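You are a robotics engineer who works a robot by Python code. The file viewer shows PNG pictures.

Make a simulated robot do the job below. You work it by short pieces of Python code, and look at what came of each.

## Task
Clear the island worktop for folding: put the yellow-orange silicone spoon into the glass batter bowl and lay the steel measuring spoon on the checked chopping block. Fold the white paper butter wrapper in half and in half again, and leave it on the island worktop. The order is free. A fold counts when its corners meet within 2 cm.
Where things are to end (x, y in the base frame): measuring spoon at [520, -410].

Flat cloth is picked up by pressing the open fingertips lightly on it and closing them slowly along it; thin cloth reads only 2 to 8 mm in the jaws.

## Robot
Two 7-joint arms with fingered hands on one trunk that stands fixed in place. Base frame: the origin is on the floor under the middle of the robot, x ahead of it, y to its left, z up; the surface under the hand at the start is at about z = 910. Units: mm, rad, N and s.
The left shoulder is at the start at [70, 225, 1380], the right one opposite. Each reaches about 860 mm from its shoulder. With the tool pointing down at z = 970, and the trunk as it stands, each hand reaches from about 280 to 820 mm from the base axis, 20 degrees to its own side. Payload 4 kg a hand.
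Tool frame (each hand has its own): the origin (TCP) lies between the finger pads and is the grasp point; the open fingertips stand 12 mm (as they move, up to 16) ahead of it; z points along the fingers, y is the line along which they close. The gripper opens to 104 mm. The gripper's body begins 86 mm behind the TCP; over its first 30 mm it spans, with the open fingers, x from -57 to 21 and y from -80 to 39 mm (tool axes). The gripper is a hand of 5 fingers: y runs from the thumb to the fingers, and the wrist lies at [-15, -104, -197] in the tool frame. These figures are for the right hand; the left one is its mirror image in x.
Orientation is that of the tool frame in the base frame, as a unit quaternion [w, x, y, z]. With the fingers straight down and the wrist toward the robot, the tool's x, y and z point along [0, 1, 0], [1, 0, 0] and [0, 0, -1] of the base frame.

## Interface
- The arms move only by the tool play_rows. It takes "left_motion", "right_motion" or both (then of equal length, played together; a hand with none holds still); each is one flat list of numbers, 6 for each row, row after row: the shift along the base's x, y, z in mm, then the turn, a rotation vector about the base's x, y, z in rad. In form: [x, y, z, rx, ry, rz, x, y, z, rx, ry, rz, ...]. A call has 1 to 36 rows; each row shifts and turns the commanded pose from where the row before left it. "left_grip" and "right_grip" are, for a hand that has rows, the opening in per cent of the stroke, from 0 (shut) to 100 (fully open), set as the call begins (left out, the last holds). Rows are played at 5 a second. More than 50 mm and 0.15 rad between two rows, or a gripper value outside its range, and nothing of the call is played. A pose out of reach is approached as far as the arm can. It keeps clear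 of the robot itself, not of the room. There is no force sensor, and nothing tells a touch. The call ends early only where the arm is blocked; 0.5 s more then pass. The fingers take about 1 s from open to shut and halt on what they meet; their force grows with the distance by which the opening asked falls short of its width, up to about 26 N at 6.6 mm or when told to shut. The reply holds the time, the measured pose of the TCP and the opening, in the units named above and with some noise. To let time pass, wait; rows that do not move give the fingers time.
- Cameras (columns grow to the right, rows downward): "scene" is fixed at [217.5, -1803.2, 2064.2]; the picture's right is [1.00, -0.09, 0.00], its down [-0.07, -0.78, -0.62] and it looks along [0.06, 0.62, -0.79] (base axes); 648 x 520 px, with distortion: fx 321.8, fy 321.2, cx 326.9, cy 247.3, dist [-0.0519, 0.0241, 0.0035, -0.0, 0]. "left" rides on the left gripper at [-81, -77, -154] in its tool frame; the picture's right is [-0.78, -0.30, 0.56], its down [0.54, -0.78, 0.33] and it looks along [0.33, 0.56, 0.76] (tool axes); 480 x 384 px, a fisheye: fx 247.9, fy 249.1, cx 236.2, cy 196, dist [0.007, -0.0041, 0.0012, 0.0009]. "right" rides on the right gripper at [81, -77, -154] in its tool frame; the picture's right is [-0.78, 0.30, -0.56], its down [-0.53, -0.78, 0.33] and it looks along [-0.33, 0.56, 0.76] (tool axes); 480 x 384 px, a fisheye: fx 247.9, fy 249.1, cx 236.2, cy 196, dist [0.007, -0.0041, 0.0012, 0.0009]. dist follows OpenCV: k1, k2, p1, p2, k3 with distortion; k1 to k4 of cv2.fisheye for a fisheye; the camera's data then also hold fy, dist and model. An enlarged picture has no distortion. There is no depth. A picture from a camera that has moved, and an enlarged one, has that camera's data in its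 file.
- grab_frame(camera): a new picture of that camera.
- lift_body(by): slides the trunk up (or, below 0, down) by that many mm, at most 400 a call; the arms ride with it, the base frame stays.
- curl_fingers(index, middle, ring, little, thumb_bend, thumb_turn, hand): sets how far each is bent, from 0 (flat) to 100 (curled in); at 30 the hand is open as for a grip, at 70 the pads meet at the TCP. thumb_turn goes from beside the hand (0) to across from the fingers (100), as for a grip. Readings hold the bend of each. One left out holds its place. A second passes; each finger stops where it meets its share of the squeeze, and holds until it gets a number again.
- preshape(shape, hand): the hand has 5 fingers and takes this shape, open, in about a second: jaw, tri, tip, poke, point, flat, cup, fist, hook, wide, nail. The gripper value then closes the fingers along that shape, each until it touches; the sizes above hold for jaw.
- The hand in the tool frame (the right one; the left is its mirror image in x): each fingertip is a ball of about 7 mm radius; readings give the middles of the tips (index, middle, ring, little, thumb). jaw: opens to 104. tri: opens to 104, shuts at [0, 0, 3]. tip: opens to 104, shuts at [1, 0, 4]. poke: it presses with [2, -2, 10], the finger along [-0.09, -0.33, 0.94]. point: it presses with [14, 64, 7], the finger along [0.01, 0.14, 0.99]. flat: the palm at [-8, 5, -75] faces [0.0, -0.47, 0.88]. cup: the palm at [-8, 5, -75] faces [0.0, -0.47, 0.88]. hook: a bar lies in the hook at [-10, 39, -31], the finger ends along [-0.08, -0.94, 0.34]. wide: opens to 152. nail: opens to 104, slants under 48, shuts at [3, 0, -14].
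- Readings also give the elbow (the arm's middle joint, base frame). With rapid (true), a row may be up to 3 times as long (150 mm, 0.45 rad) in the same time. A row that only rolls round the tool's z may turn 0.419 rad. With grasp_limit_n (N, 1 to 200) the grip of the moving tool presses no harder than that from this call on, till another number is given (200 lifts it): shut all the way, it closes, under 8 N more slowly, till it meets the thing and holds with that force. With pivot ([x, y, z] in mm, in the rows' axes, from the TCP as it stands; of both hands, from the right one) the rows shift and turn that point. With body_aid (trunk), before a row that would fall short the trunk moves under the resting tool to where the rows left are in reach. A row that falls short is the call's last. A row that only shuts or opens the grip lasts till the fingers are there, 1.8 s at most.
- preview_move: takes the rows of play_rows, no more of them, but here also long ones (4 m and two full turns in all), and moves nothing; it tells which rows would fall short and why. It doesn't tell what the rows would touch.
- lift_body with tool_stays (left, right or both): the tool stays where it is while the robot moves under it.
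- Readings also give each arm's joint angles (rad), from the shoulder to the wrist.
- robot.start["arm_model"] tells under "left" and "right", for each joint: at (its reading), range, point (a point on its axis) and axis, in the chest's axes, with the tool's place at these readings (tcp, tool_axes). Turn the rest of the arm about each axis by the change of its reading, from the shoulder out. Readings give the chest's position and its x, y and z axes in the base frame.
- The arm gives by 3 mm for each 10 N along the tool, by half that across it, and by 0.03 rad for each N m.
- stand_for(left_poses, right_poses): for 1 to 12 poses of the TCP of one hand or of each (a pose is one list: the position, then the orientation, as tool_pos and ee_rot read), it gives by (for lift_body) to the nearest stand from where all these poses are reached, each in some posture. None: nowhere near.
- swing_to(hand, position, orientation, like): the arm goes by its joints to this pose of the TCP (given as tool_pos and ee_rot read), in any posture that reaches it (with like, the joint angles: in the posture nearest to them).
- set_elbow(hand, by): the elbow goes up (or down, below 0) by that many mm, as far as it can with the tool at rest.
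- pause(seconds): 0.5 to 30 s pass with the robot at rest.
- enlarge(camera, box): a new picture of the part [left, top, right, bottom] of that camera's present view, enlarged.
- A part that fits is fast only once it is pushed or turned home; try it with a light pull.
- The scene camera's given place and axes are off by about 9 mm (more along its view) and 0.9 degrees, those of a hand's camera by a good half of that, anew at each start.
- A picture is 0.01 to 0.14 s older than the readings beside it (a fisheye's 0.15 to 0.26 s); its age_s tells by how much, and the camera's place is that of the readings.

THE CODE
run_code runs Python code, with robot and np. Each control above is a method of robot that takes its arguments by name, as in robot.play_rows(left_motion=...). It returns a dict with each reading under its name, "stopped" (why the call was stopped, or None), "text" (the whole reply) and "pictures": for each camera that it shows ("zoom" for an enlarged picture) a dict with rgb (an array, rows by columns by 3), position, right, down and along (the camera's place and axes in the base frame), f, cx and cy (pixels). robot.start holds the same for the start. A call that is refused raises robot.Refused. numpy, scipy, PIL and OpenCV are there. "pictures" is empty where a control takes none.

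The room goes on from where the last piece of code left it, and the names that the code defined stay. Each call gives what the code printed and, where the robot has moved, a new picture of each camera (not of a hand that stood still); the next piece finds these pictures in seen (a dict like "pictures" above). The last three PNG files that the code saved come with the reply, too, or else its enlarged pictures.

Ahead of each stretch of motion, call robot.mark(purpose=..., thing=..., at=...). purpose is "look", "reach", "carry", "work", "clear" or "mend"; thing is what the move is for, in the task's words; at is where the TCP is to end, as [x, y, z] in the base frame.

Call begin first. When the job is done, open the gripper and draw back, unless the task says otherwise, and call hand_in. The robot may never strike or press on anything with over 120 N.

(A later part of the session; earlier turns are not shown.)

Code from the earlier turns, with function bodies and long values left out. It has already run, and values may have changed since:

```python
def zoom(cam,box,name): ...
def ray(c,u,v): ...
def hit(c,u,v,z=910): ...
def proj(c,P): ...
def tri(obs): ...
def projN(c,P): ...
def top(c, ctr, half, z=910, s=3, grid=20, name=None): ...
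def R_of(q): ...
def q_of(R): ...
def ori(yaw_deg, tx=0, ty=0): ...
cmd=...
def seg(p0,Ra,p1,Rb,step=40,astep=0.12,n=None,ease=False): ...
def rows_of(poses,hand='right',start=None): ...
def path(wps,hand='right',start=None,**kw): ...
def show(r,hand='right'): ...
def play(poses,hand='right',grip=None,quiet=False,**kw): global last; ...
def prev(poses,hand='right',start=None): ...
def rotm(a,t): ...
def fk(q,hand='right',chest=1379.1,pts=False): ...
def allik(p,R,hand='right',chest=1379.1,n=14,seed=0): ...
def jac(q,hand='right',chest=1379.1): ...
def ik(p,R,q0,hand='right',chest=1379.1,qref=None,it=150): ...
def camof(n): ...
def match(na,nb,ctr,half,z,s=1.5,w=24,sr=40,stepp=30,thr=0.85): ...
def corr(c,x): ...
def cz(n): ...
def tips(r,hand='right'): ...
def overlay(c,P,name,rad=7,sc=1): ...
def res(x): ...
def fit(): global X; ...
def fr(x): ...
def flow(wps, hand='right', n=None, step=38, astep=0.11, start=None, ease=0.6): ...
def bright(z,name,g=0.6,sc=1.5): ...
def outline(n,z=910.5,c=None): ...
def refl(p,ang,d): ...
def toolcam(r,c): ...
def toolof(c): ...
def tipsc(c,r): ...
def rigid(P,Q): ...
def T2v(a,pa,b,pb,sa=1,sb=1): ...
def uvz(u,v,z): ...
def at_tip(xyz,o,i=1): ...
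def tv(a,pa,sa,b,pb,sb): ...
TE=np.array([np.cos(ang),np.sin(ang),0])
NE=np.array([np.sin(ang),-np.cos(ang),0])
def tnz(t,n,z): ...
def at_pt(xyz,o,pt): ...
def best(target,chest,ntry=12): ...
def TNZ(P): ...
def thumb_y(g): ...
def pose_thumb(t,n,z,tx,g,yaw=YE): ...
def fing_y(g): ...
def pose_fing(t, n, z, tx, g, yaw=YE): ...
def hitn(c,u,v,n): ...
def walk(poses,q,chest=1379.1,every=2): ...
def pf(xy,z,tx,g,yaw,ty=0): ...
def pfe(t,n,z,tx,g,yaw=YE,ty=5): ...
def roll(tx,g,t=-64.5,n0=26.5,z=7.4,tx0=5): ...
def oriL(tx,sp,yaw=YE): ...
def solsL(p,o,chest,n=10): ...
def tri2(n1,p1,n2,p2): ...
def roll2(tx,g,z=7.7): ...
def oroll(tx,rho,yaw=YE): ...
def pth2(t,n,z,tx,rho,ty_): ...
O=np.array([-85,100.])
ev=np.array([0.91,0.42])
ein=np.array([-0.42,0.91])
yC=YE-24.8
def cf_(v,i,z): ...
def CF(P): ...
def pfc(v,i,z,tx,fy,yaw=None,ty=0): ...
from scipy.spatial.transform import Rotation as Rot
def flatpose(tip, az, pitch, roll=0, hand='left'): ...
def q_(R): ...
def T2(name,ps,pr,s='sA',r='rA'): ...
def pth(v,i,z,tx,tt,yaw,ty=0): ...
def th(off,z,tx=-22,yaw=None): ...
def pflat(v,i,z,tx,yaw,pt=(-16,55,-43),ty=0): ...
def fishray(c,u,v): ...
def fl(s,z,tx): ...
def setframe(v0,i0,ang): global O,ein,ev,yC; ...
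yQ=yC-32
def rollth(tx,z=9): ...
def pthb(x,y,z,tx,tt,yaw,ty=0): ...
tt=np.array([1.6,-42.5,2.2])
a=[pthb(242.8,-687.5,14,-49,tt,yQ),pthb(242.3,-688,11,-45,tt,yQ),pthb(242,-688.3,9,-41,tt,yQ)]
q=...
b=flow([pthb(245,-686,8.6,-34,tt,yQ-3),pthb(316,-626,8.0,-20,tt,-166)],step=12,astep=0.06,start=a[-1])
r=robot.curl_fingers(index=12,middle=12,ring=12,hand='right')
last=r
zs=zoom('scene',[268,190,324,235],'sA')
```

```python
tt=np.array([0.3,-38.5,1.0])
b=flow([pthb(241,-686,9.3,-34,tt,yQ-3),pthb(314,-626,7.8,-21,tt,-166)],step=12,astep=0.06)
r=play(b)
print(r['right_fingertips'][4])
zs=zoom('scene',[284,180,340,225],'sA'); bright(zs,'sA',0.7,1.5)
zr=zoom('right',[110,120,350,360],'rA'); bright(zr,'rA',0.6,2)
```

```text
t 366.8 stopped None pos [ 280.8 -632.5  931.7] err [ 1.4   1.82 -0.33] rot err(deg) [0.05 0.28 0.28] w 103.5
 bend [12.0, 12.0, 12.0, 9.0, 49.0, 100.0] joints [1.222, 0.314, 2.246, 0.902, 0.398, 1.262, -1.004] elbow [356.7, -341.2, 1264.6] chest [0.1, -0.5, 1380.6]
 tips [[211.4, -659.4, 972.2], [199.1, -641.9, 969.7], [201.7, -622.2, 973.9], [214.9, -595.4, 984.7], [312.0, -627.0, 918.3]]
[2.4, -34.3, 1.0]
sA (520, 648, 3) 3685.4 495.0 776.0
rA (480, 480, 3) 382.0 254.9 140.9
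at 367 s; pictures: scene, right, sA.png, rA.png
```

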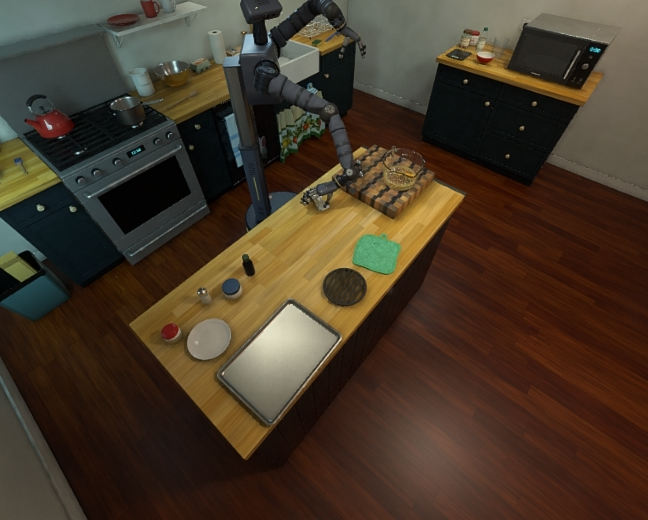

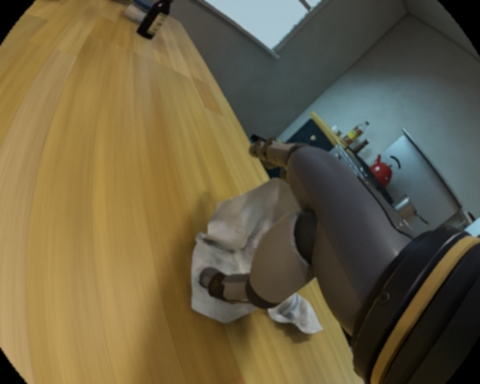

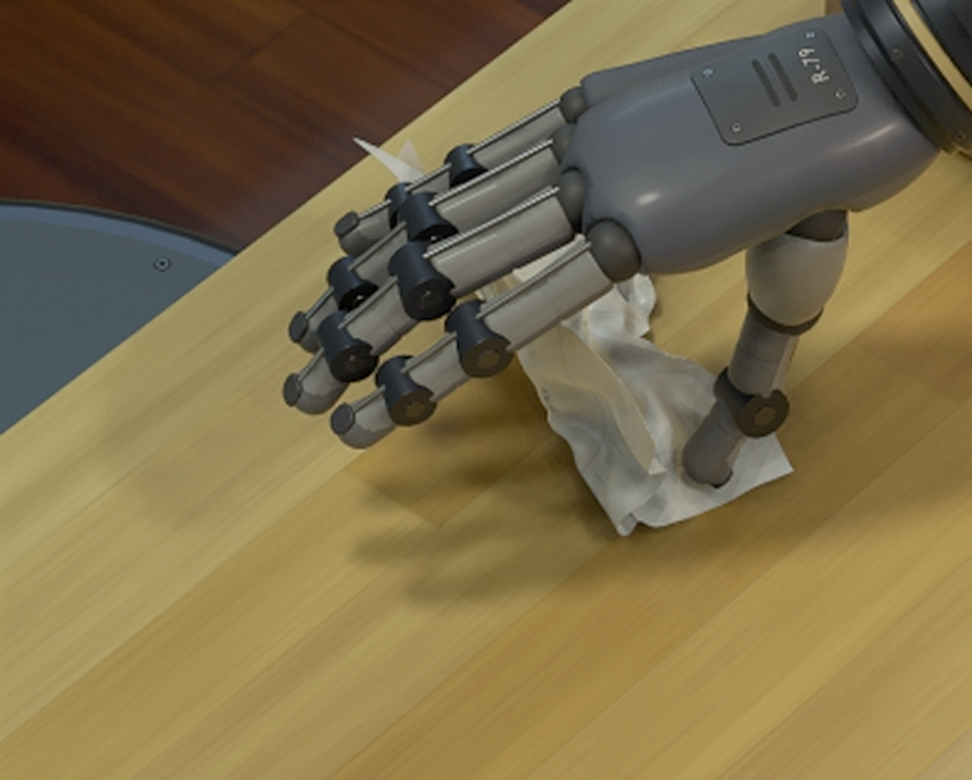

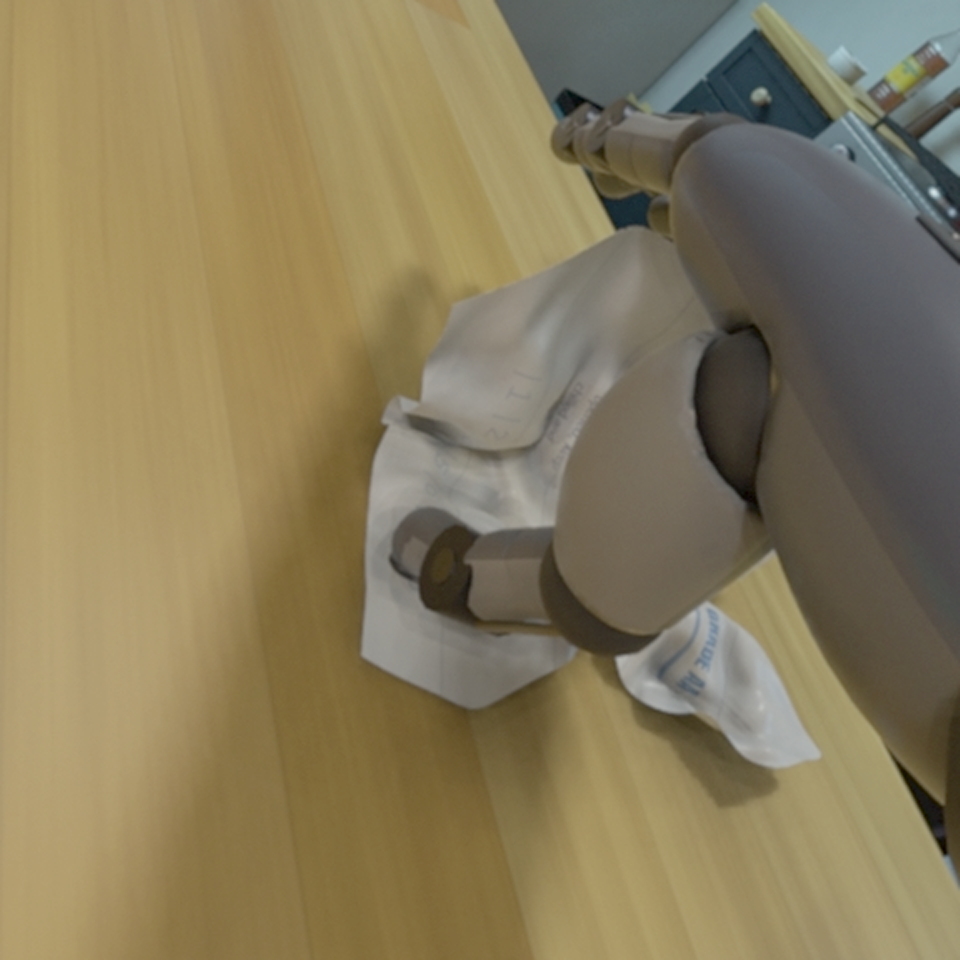

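```python
def T3(name,ps,pr,s='sA',r='rA'):
    P,e=tv(s,ps,1.5,r,pr,2)[:2]; print(name,np.round(P-[0,0,909.5]),'tnz',np.round(TNZ(P)),round(float(e),1)); return P
ap=T3('apex',(625,536),(385,420)); F_=T3('F',(793,470),(362,657)); I_=T3('I',(663,472),(453,305))
cr=cz('rA'); cs=cz('sA')
for nm,px,hs in [('A',(820,757),(15,25)),('B',(775,767),(15,25)),('C',(640,700),(3,10))]:
    print(nm,[np.round(hit(cr,px[0]/2,px[1]/2,909.5+h)) for h in hs])
for nm,px,hs in [('L',(355,139),(80,88)),('N',(408,140),(45,55)),('r',(550,420),(3,8))]:
    print(nm,[np.round(hit(cs,px[0]/1.5,px[1]/1.5,909.5+h)) for h in hs])
```

```text
apex [ 284. -649.    2.] tnz [ 19. 170.   2.] 1.2
F [ 335. -625.   -0.] tnz [ 73. 190.  -0.] 0.7
I [ 293. -662.   45.] tnz [ 17. 186.  45.] 5.6
A [array([ 286., -501.,  924.]), array([ 296., -515.,  934.])]
B [array([ 299., -519.,  924.]), array([ 309., -531.,  934.])]
C [array([ 300., -555.,  912.]), array([ 306., -561.,  920.])]
L [array([ 214., -560.,  990.]), array([ 214., -569.,  998.])]
N [array([ 230., -522.,  954.]), array([ 230., -533.,  964.])]
r [array([ 266., -602.,  912.]), array([ 265., -607.,  918.])]
at 367 s; pictures: none, as the robot has not moved
```

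```python
tt=np.array([1.5,-35.5,1.0])
tp=cmd['right'][0]+cmd['right'][1].apply(tt); print(np.round(tp,1))
x0,y0=tp[:2]; z0=tp[2]-909.5
a=[pthb(x0,y0,z0,-21,tt,yw) for yw in (-169,-173,-177)]
b=flow([pthb(x0-3,y0-1,24,-24,tt,-177),pthb(x0-14,y0-3,48,-28,tt,-176),pthb(x0-24,y0-4,85,-26,tt,-168),pthb(265,-590,125,-10,tt,-95)],step=20,astep=0.13,start=a[-1])
print(len(a+b)); prev(a+b)
robot.mark(purpose='reach',thing='white paper butter wrapper',at=[float(x) for x in b[-1][0]])
r=play(a+b)
r=robot.preshape(shape='jaw',hand='right'); last=r
print(r['right_bend'])
zs=zoom('scene',[288,178,338,218],'sA'); bright(zs,'sA',0.7,1.5)
zr=zoom('right',[110,150,330,370],'rA'); bright(zr,'rA',0.6,2)
```

```text
[ 311.6 -627.8  918.4]
21
every row is in reach
right fingertips at the last pose, as now bent (base frame): [[263.0, -703.0, 1067.0], [242.0, -709.0, 1063.0], [224.0, -701.0, 1068.0], [203.0, -682.0, 1082.0], [266.0, -590.0, 1034.0]]
t 371.5 stopped None pos [ 261.6 -622.7 1040.2] err [ 1.13  1.82 -1.45] rot err(deg) [ 0.12  0.01 -0.07] w 105.1
 bend [12.0, 12.0, 12.0, 9.0, 50.0, 100.0] joints [1.803, 0.223, 2.314, 2.07, 0.079, -0.449, -1.899] elbow [383.5, -311.4, 1441.8] chest [-0.1, -0.5, 1382.4]
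 tips [[263.4, -703.6, 1065.4], [242.8, -708.8, 1061.3], [225.0, -700.7, 1066.9], [203.9, -681.9, 1081.2], [265.9, -587.0, 1032.4]]
[30.0, 29.0, 29.0, 28.0, 33.0, 98.0]
sA (520, 648, 3) 4132.4 503.5 896.6
rA (480, 480, 3) 411.0 281.5 88.6
at 372 s; pictures: scene, right, sA.png, rA.png
```

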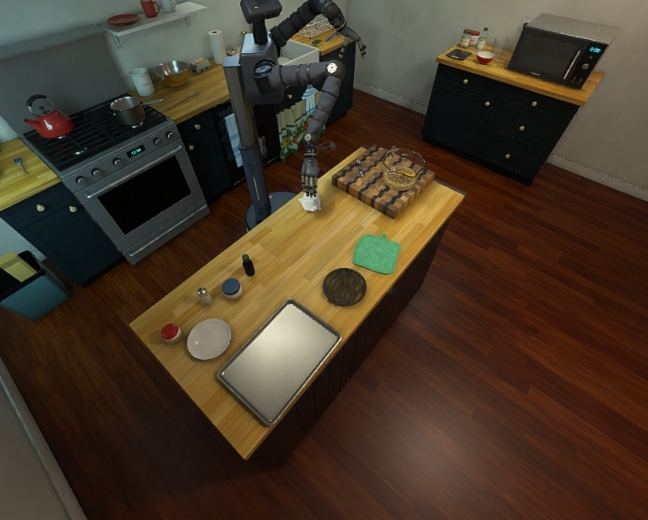

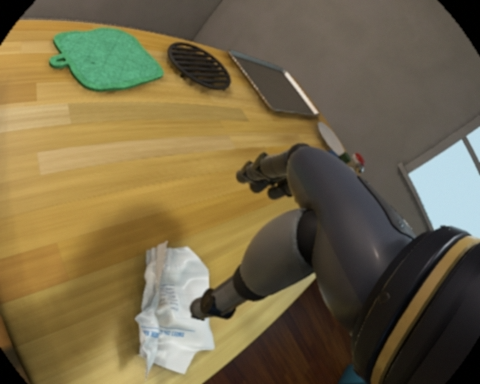

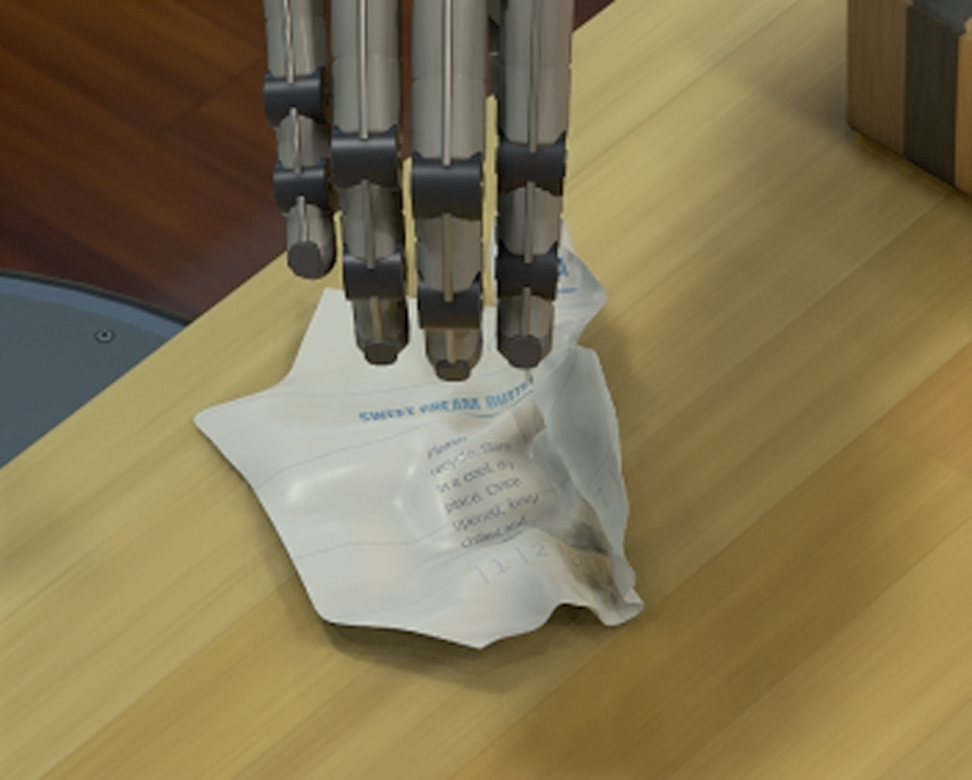

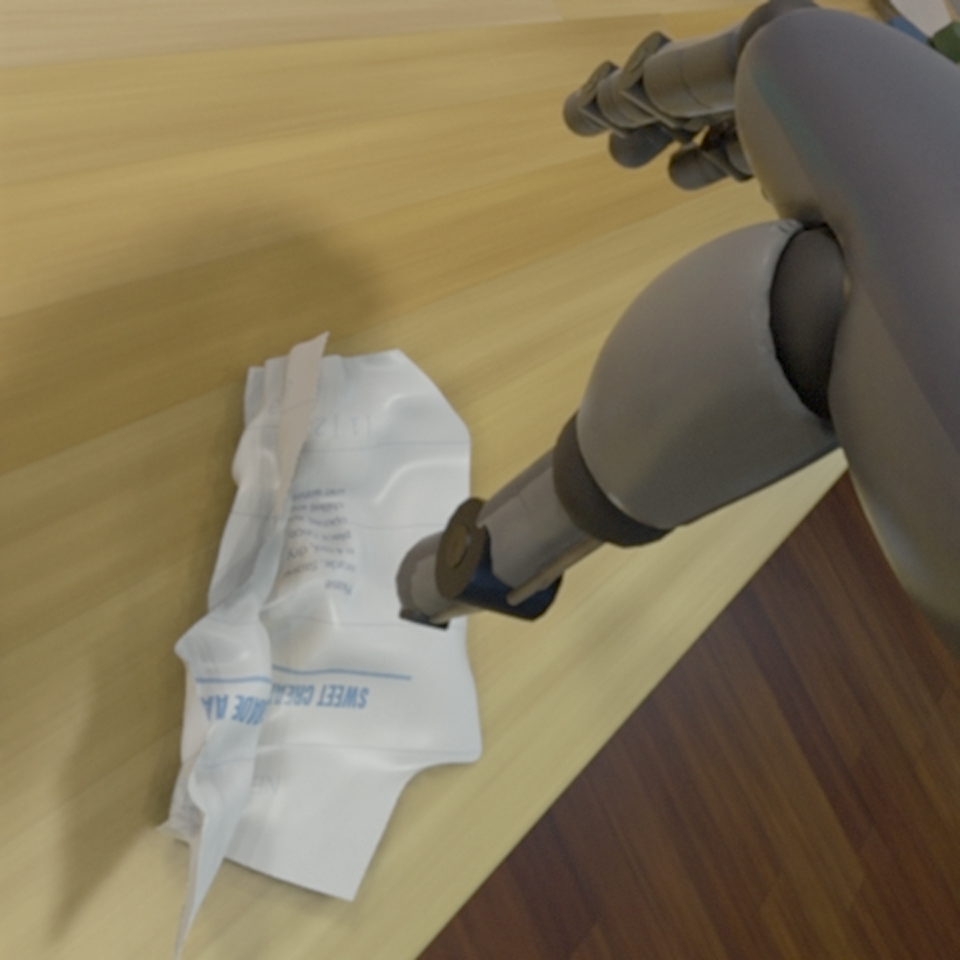

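```python
PP={}
for n_,a_,b_ in [('I',(480,648),(400,350)),('J',(325,620),(470,435)),('L',(194,417),(480,758)),('N',(326,289),(350,900)),('apex',(640,610),(248,368)),('F',(627,508),(328,332)),('C',(605,300),(176,650))]:
    PP[n_]=T3(n_,a_,b_)
cr=cz('rA')
PP['rv']=hit(cr,160/2,828/2,909.5+5); print(np.round(PP['rv']))
def frame_from(Pa,Pb):
    # v axis from Pb to Pa, in axis = v turned by -90 deg in the base
    global O,ev,ein,yC
    a=TNZ(Pa)[:2]; b=TNZ(Pb)[:2]; O=(a+b)/2; ev=(a-b)/np.linalg.norm(a-b); ein=np.array([-ev[1],ev[0]])
    d=ein[0]*TE[:2]+ein[1]*NE[:2]; yC=np.degrees(np.arctan2(d[1],d[0]))
# frame for the reversed hand: 'in' points from the flat half to the lobes
frame_from(PP['rv'],PP['apex']); print(yC)
for k in PP: print(k,np.round(CF(PP[k])))
print(np.round(ori(yC).as_matrix(),2), np.round(cf_(1,0,0)-cf_(0,0,0),2), np.round(cf_(0,1,0)-cf_(0,0,0),2))
```

```text
I [ 246. -664.   16.] tnz [-18. 155.  16.] 0.1
J [ 208. -647.   12.] tnz [-32. 115.  12.] 1.0
L [ 176. -554.    0.] tnz [10. 27.  0.] 0.0
N [ 214. -516.    9.] tnz [63. 27.  9.] 0.2
apex [ 290. -642.    4.] tnz [ 29. 170.   4.] 1.0
F [ 284. -645.   45.] tnz [ 22. 168.  45.] 2.7
C [ 287. -557.   35.] tnz [ 86. 108.  35.] 0.1
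[ 268. -524.  914.]
10.796503707918252
I [-73. -47.  16.]
J [-49. -81.  12.]
L [ 48. -96.   0.]
N [ 78. -52.   9.]
apex [-60.   0.   4.]
F [-62.  -7.  45.]
C [24. 13. 35.]
rv [60.  0.  5.]
[[-0.19  0.98  0.  ]
 [ 0.98  0.19  0.  ]
 [ 0.    0.   -1.  ]] [-0.19  0.98  0.  ] [0.98 0.19 0.  ]
at 372 s; pictures: none, as the robot has not moved
```

```python
tt=np.array([0,-28,4.])
wp=[pth(20,-66,105,-10,tt,yC-25),pth(26,-70,55,-11,tt,yC)]
a=flow(wp,step=22,astep=0.14)
b=[pth(26,-70,z,-12,tt,yC) for z in (40,25,14,8)]+[pth(26,-70,8,tx,tt,yC) for tx in (-18,-24,-30)]
print(len(a)); prev(a+b)
q=np.array(last['right_joint angles'])
for pp,RR in a+b:
    res_=ik(pp,RR,q); q=res_[0] if isinstance(res_,tuple) else res_
    print(np.round(q,2),np.round(CF(pp+RR.apply(tt))),np.round(CF(pp+RR.apply([0,76,-3]))))
```

```text
17
every row is in reach
right fingertips at the last pose, as now bent (base frame): [[278.0, -550.0, 961.0], [282.0, -566.0, 961.0], [284.0, -583.0, 964.0], [275.0, -600.0, 980.0], [178.0, -574.0, 903.0]]
[ 1.81  0.24  2.3   2.09  0.04 -0.51 -1.92] [ -9. -21. 123.] [-108.  -43.  148.]
[ 1.81  0.26  2.3   2.12 -0.01 -0.6  -1.94] [ -7. -24. 123.] [-107.  -39.  148.]
[ 1.8   0.28  2.29  2.14 -0.07 -0.71 -1.97] [ -4. -28. 123.] [-105.  -33.  148.]
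[ 1.78  0.31  2.28  2.16 -0.13 -0.84 -2.  ] [ -1. -32. 122.] [-102.  -27.  147.]
[ 1.76  0.34  2.26  2.17 -0.21 -0.97 -2.04] [  2. -37. 122.] [-97. -20. 147.]
[ 1.73  0.38  2.24  2.18 -0.28 -1.11 -2.09] [  6. -42. 120.] [-91. -12. 145.]
[ 1.69  0.42  2.22  2.17 -0.36 -1.25 -2.14] [  9. -47. 119.] [-83.  -4. 144.]
[ 1.64  0.45  2.21  2.15 -0.43 -1.38 -2.2 ] [ 12. -52. 117.] [-73.   3. 142.]
[ 1.59  0.49  2.19  2.12 -0.51 -1.5  -2.26] [ 14. -56. 114.] [-62.  10. 139.]
[ 1.54  0.51  2.18  2.08 -0.58 -1.61 -2.32] [ 16. -60. 112.] [-50.  17. 137.]
[ 1.49  0.54  2.17  2.03 -0.64 -1.7  -2.39] [ 18. -63. 109.] [-37.  22. 134.]
[ 1.44  0.55  2.16  1.99 -0.69 -1.78 -2.45] [ 20. -66. 105.] [-24.  25. 130.]
[ 1.38  0.57  2.17  1.93 -0.74 -1.85 -2.51] [ 21. -68.  98.] [-11.  28. 124.]
[ 1.33  0.58  2.19  1.87 -0.76 -1.89 -2.57] [ 23. -69.  86.] [  1.  30. 112.]
[ 1.27  0.59  2.22  1.81 -0.78 -1.92 -2.62] [ 24. -70.  74.] [ 11.  31. 100.]
[ 1.23  0.59  2.23  1.76 -0.8  -1.94 -2.66] [ 25. -70.  63.] [20. 31. 89.]
[ 1.2   0.59  2.25  1.72 -0.81 -1.95 -2.69] [ 26. -70.  55.] [26. 31. 82.]
[ 1.17  0.6   2.3   1.68 -0.79 -1.93 -2.7 ] [ 26. -70.  40.] [26. 30. 68.]
[ 1.14  0.61  2.34  1.64 -0.77 -1.9  -2.7 ] [ 26. -70.  25.] [26. 30. 53.]
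[ 1.11  0.61  2.37  1.61 -0.76 -1.88 -2.7 ] [ 26. -70.  14.] [26. 30. 42.]
[ 1.1   0.61  2.38  1.6  -0.76 -1.87 -2.7 ] [ 26. -70.   8.] [26. 30. 36.]
[ 1.06  0.67  2.45  1.55 -0.74 -1.95 -2.73] [ 26. -70.   8.] [26. 27. 47.]
[ 1.02  0.74  2.54  1.49 -0.76 -2.01 -2.77] [ 26. -70.   8.] [26. 22. 57.]
[ 0.97  0.8   2.57  1.43 -0.78 -2.01 -2.79] [ 26. -70.   8.] [26. 17. 66.]
at 372 s; pictures: scene
```

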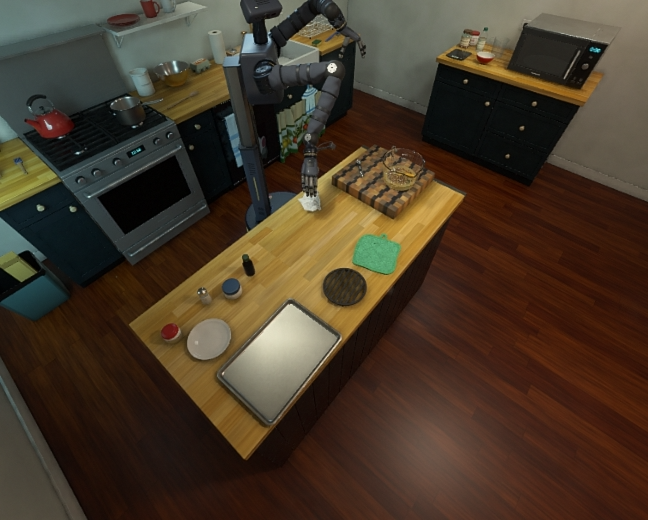

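```python
r=robot.curl_fingers(index=16,middle=18,ring=16,little=4,thumb_bend=55,hand='right'); last=r
yH=yC-3
wp=[pth(20,-66,105,-10,tt,yH-25),pth(26,-70,55,-11,tt,yH)]
a=flow(wp,step=22,astep=0.14)
robot.mark(purpose='reach',thing='white paper butter wrapper',at=[float(x) for x in a[-1][0]])
r=play(a)
print(r['right_fingertips']); print(np.round([CF(p) for p in tips(r)],1))
zs=zoom('scene',[288,178,338,218],'sA'); bright(zs,'sA',0.7,1.5)
zr=zoom('right',[110,150,330,370],'rA'); bright(zr,'rA',0.6,2)
```

```text
t 377.5 stopped None pos [ 232.6 -565.6  973.2] err [ 0.85  1.66 -0.57] rot err(deg) [-0.02  0.18 -0.06] w 92.2
 bend [15.0, 18.0, 16.0, 1.0, 38.0, 100.0] joints [1.19, 0.567, 2.251, 1.751, -0.756, -1.939, -2.646] elbow [317.1, -417.0, 1269.3] chest [1.1, -0.9, 1383.0]
 tips [[306.5, -547.9, 994.4], [312.0, -565.9, 989.2], [312.2, -583.7, 996.2], [306.3, -608.3, 1020.0], [206.1, -565.3, 965.4]]
[[7.6, 78.2, -6.6], [-11.0, 80.2, -1.0], [-28.7, 79.4, -8.2], [-52.2, 74.9, -33.3], [3.9, -27.2, 2.7]]
[[ 29.6  33.7  84.9]
 [ 10.9  35.7  79.7]
 [ -6.7  32.6  86.7]
 [-29.6  22.3 110.5]
 [ 31.4 -68.1  55.9]]
sA (520, 648, 3) 4132.4 503.5 896.6
rA (480, 480, 3) 411.0 281.5 88.6
at 377 s; pictures: scene, right, sA.png, rA.png
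```

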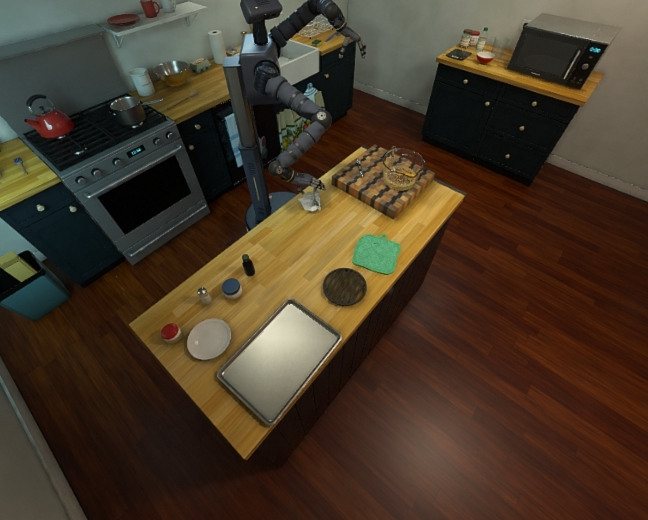

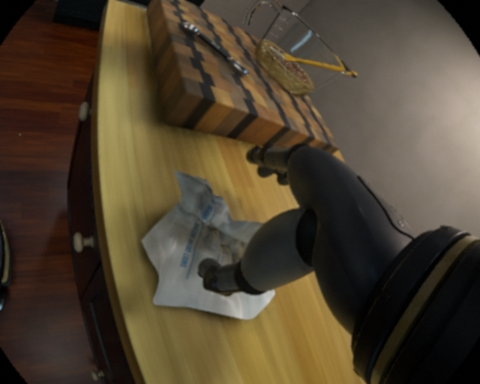

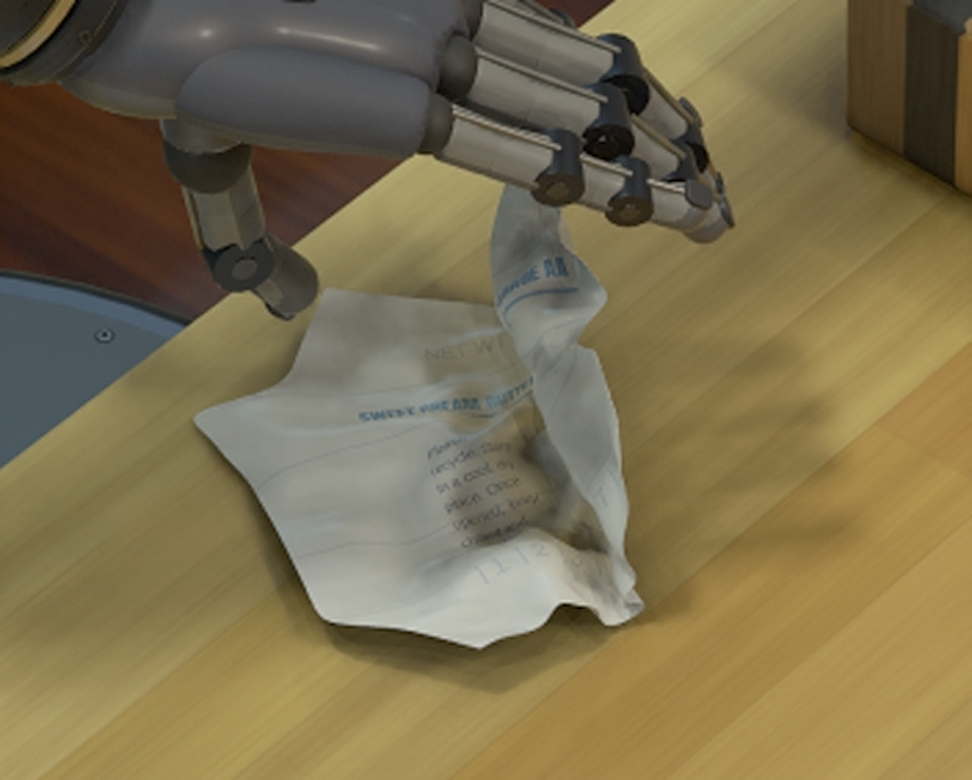

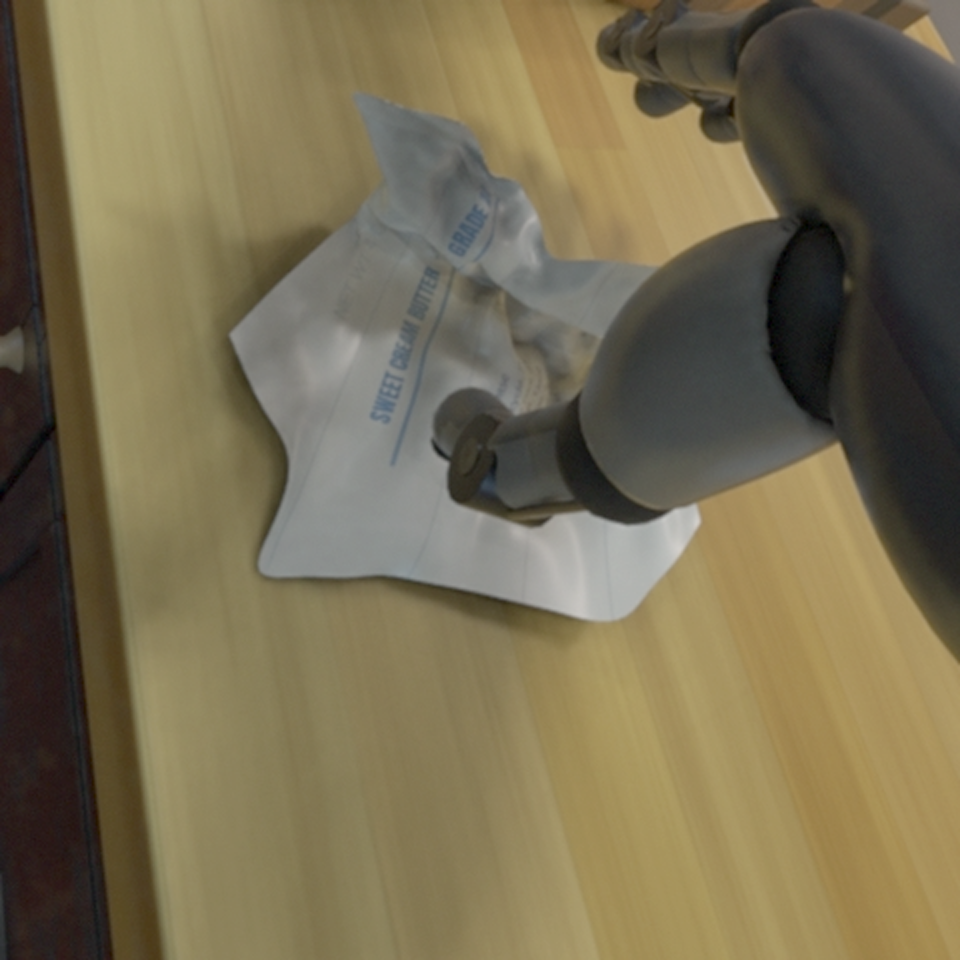

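```python
tt=np.array([3.9,-27.2,2.7])
def rollA(tx,z=7.6): return pth(29,-70+7*np.radians(tx+13),z,tx,tt,yH)
b=[pth(29,-70,z,-13,tt,yH) for z in (44,30,19,11,7.6)]
robot.mark(purpose='work',thing='white paper butter wrapper',at=[float(x) for x in b[-1][0]])
r=play(b,quiet=True); print(np.round([CF(p) for p in tips(r)],1))
r=robot.curl_fingers(index=40,middle=41,ring=40,little=24,hand='right'); last=r
print(r['right_bend'],r['right_fingertips'],np.round([CF(p) for p in tips(r)],1))
zs=zoom('scene',[288,178,338,218],'sA'); bright(zs,'sA',0.7,1.5)
zr=zoom('right',[110,110,330,330],'rA'); bright(zr,'rA',0.6,2)
```

```text
[[ 29.2  31.2  42. ]
 [ 10.4  33.4  37. ]
 [ -7.1  30.   43.9]
 [-29.9  18.1  68.8]
 [ 31.3 -69.2   9.2]]
[40.0, 41.0, 40.0, 24.0, 51.0, 98.0] [[5.8, 45.2, 4.1], [-10.8, 45.0, 4.5], [-28.0, 46.4, 0.2], [-44.5, 61.7, -22.0], [4.3, -26.1, 0.2]] [[ 28.8   1.4  23.1]
 [ 12.2   0.4  22.7]
 [ -5.   -0.1  27.2]
 [-22.    9.   52.2]
 [ 31.2 -68.9  11.1]]
sA (520, 648, 3) 4132.4 503.5 896.6
rA (480, 480, 3) 449.2 280.8 180.2
at 381 s; pictures: scene, right, sA.png, rA.png
```

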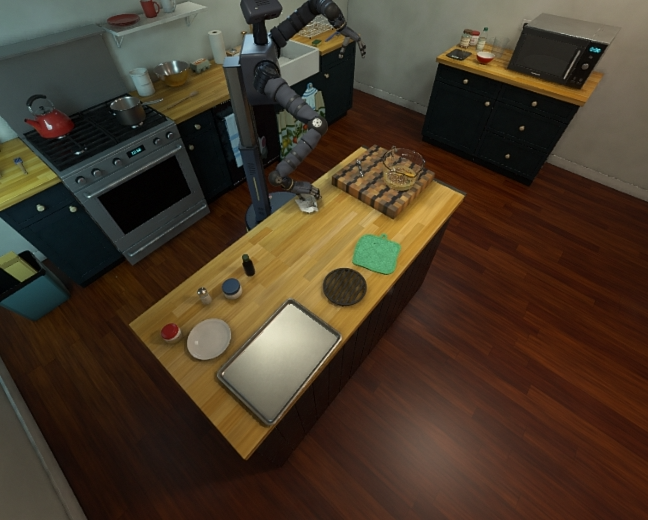

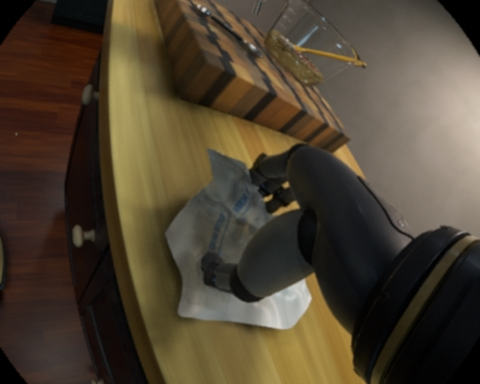

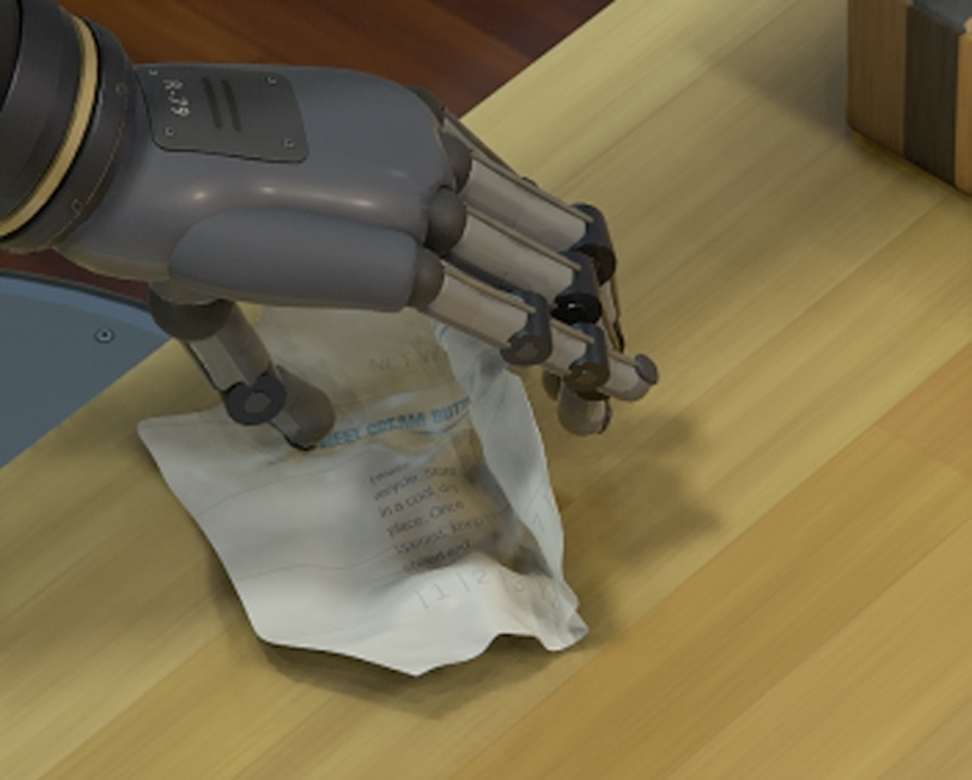

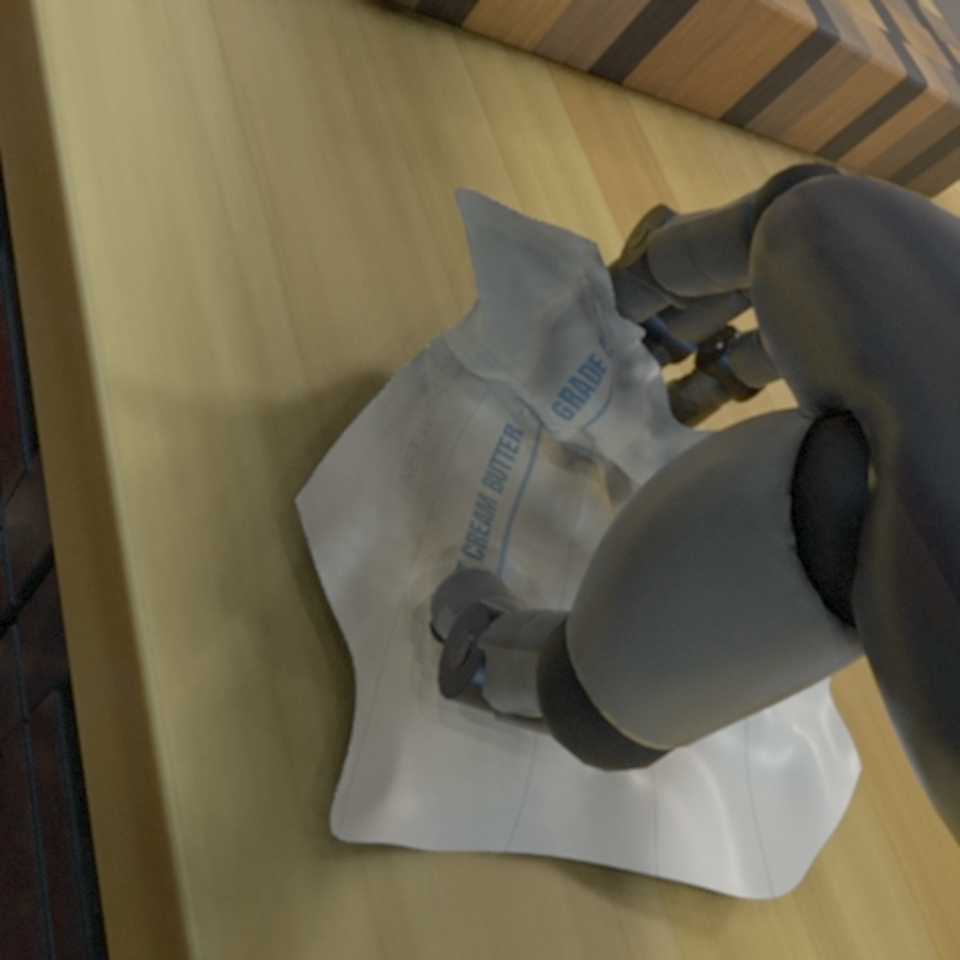

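```python
tt=np.array([4.3,-26.1,0.2])
def rollA(tx,z=7.0): return pth(30.5,-69+7*np.radians(tx+13),z,tx,tt,yH)
r=play([rollA(-13,8.0),rollA(-13,7.0),rollA(-15),rollA(-19),rollA(-23,7.2),rollA(-27,7.4),rollA(-29,7.5)])
print(r['right_fingertips'],np.round([CF(p) for p in tips(r)],1))
zs=zoom('scene',[284,178,334,218],'sA'); bright(zs,'sA',0.7,1.5)
zr=zoom('right',[110,110,330,330],'rA'); bright(zr,'rA',0.6,2)
```

```text
t 382.6 stopped None pos [ 228.8 -566.5  933.1] err [2.2  1.32 3.27] rot err(deg) [-0.5   4.42  0.11] w 57.5
 bend [40.0, 41.0, 40.0, 24.0, 53.0, 98.0] joints [1.0, 0.717, 2.545, 1.51, -0.691, -2.023, -2.728] elbow [263.0, -448.6, 1237.6] chest [-0.3, 3.3, 1380.3]
 tips [[270.4, -554.9, 948.2], [272.7, -571.3, 947.7], [274.4, -588.7, 951.6], [281.5, -604.2, 978.7], [204.9, -566.2, 920.9]]
[[5.8, 45.2, 4.1], [-10.8, 45.0, 4.5], [-28.2, 46.0, 0.6], [-44.5, 61.7, -22.0], [3.6, -26.6, 1.3]] [[ 29.5  -3.   38.7]
 [ 12.9  -3.9  38.2]
 [ -4.4  -5.5  42.1]
 [-21.   -1.4  69.2]
 [ 30.7 -69.5  11.4]]
sA (520, 648, 3) 4132.4 555.0 896.6
rA (480, 480, 3) 449.2 280.8 180.2
at 383 s; pictures: scene, right, sA.png, rA.png
```

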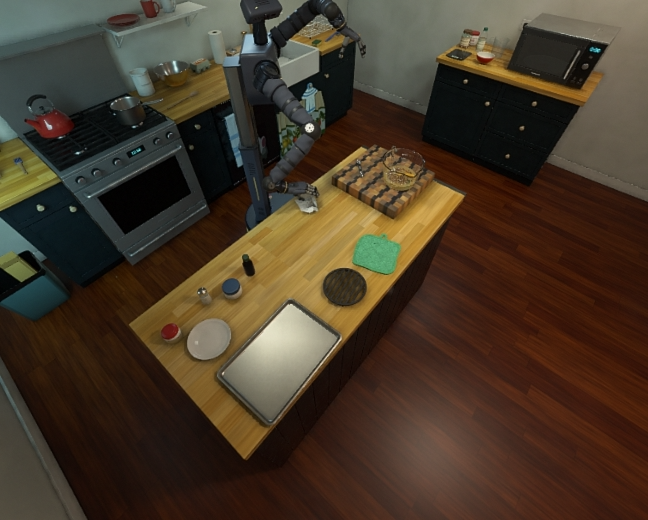

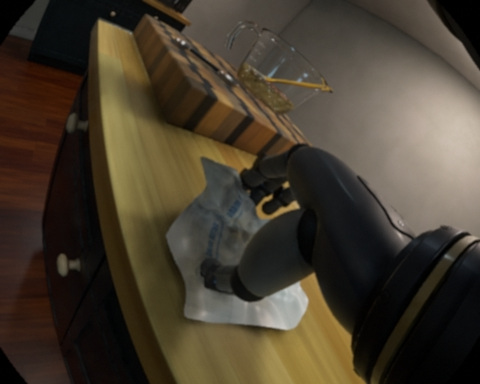

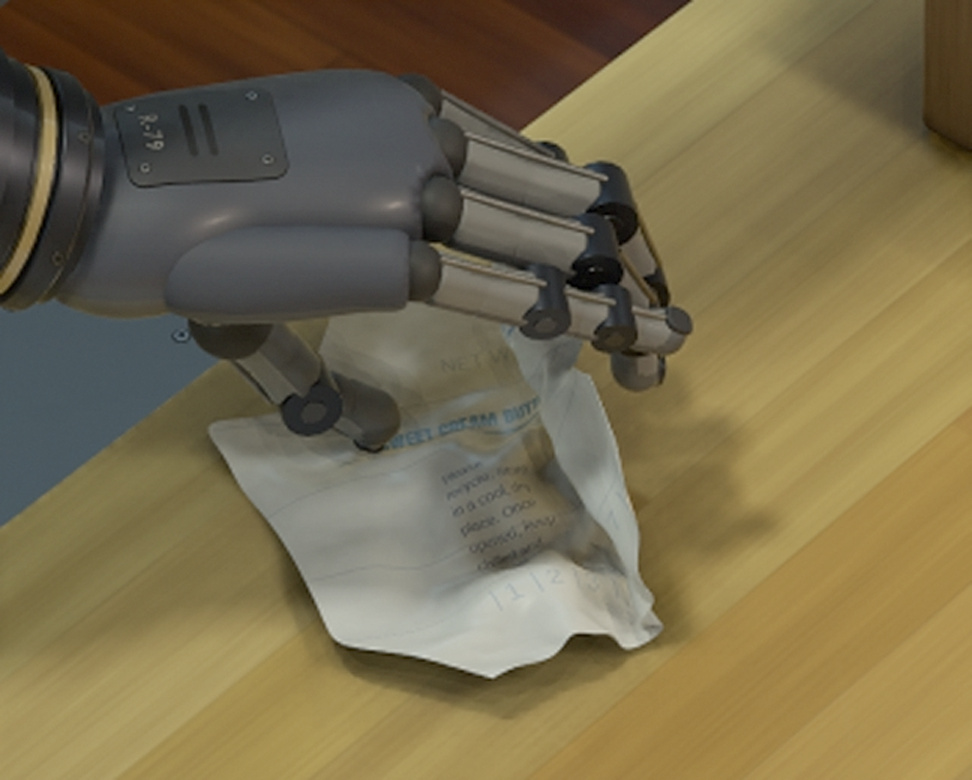

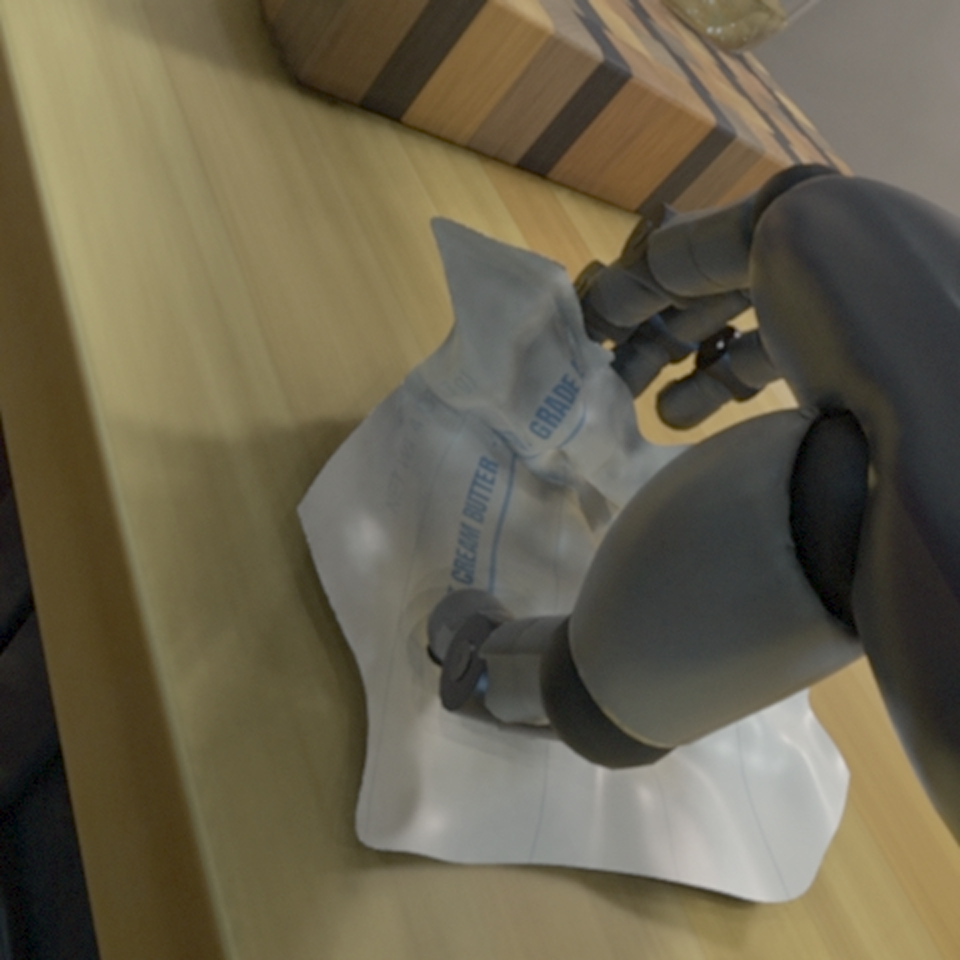

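```python
q=np.array(last['right_joint angles'])
print(fk(q,pts=True)[-1] if False else '')
for tx in (-22,-30):
  p,R=rollA(tx)
  for q1 in (1.2,1.0,0.8,0.6,0.4,0.2,0.0,-0.2):
    qr=q.copy(); qr[0]=q1
    from scipy.optimize import least_squares
    def resid(x):
        qq=np.r_[q1,x]; o=fk(qq); Rr=o[1] if isinstance(o[1],Rot) else Rot.from_matrix(o[1])
        return np.r_[(o[0]-p)/100,(Rr*R.inv()).as_rotvec()]
    s=least_squares(resid,q[1:]); print(tx,np.round(np.r_[q1,s.x],2),round(s.cost,5))
```

```text
-22 [ 1.2   0.91  2.66  1.53 -1.01 -1.79 -2.9 ] 0.0
-22 [ 1.    0.68  2.51  1.53 -0.66 -2.   -2.7 ] 0.0
-22 [ 0.8   0.49  2.33  1.53 -0.27 -2.12 -2.43] 0.0
-22 [ 0.6   0.34  2.15  1.53  0.14 -2.13 -2.14] 0.0
-22 [ 0.4   0.24  1.97  1.53  0.49 -2.06 -1.88] 0.0
-22 [ 0.2   0.18  1.78  1.53  0.79 -1.93 -1.69] 0.0
-22 [ 0.    0.15  1.6   1.53  1.04 -1.76 -1.56] 0.0
-22 [-0.2   0.17  1.41  1.53  4.39 -4.71  1.67] 0.0
-30 [ 1.2   1.18  2.95  1.44 -1.28 -1.68 -3.01] 0.0
-30 [ 1.    0.85  2.7   1.44 -0.83 -2.   -2.83] 0.0
-30 [ 0.8   0.6   2.49  1.44 -0.35 -2.17 -2.53] 0.0
-30 [ 0.6   0.42  2.28  1.44  0.14 -2.2  -2.21] 0.0
-30 [ 0.4   0.29  2.07  1.44  0.56 -2.12 -1.93] 0.0
-30 [ 0.2   0.2   1.86  1.44  0.89 -1.97 -1.74] 0.0
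-30 [ 0.    0.17  1.66  1.44  1.15 -1.79 -1.63] 0.0
-30 [-0.2   0.17  1.45  1.44  1.39 -1.59 -1.56] 0.0
at 383 s; pictures: none, as the robot has not moved
```

```python
yH=yC-6
tt=np.array([3.8,-26.5,1.3])
def rollA(tx,z=5.5): return pth(30.5,-69+7*np.radians(tx+13),z,tx,tt,yH)
r=play([rollA(-22,7),rollA(-17,6.2),rollA(-13,5.5),rollA(-12,5.2)])
print(r['right_fingertips'],np.round([CF(p) for p in tips(r)],1))
r=robot.curl_fingers(index=53,middle=54,ring=56,little=45,hand='right'); last=r
print(r['right_bend'],r['right_fingertips'],np.round([CF(p) for p in tips(r)],1))
zs=zoom('scene',[284,178,334,218],'sA'); bright(zs,'sA',0.7,1.5)
zr=zoom('right',[110,110,330,330],'rA'); bright(zr,'rA',0.6,2)
```

```text
t 383.7 stopped None pos [ 235.5 -566.5  926.3] err [4.09 1.4  4.82] rot err(deg) [-0.19  4.36 -0.07] w 59.3
 bend [40.0, 41.0, 40.0, 24.0, 52.0, 98.0] joints [1.154, 0.571, 2.361, 1.665, -0.724, -1.768, -2.627] elbow [311.4, -415.0, 1258.5] chest [0.0, 3.5, 1379.8]
 tips [[280.2, -557.0, 928.3], [281.4, -573.5, 927.8], [283.3, -590.9, 931.7], [297.2, -606.1, 956.2], [207.0, -565.8, 920.9]]
[[5.8, 45.2, 4.1], [-10.8, 45.0, 4.5], [-28.2, 46.0, 0.6], [-44.5, 61.7, -22.0], [3.0, -28.8, 1.6]] [[ 25.6   6.2  18.8]
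 [  9.1   4.3  18.3]
 [ -8.2   2.9  22.2]
 [-25.9  13.7  46.7]
 [ 30.6 -67.3  11.4]]
[53.0, 54.0, 56.0, 46.0, 53.0, 99.0] [[5.8, 29.0, 4.3], [-11.0, 28.2, 3.5], [-27.8, 26.6, -0.1], [-41.7, 42.2, -13.3], [3.0, -28.8, 1.6]] [[ 27.2  -9.7  16.4]
 [ 10.6 -12.4  17. ]
 [ -5.9 -16.2  20.3]
 [-21.2  -4.1  35.3]
 [ 30.6 -67.4  11.4]]
sA (520, 648, 3) 4132.4 555.0 896.6
rA (480, 480, 3) 449.2 280.8 180.2
at 385 s; pictures: scene, right, sA.png, rA.png
```

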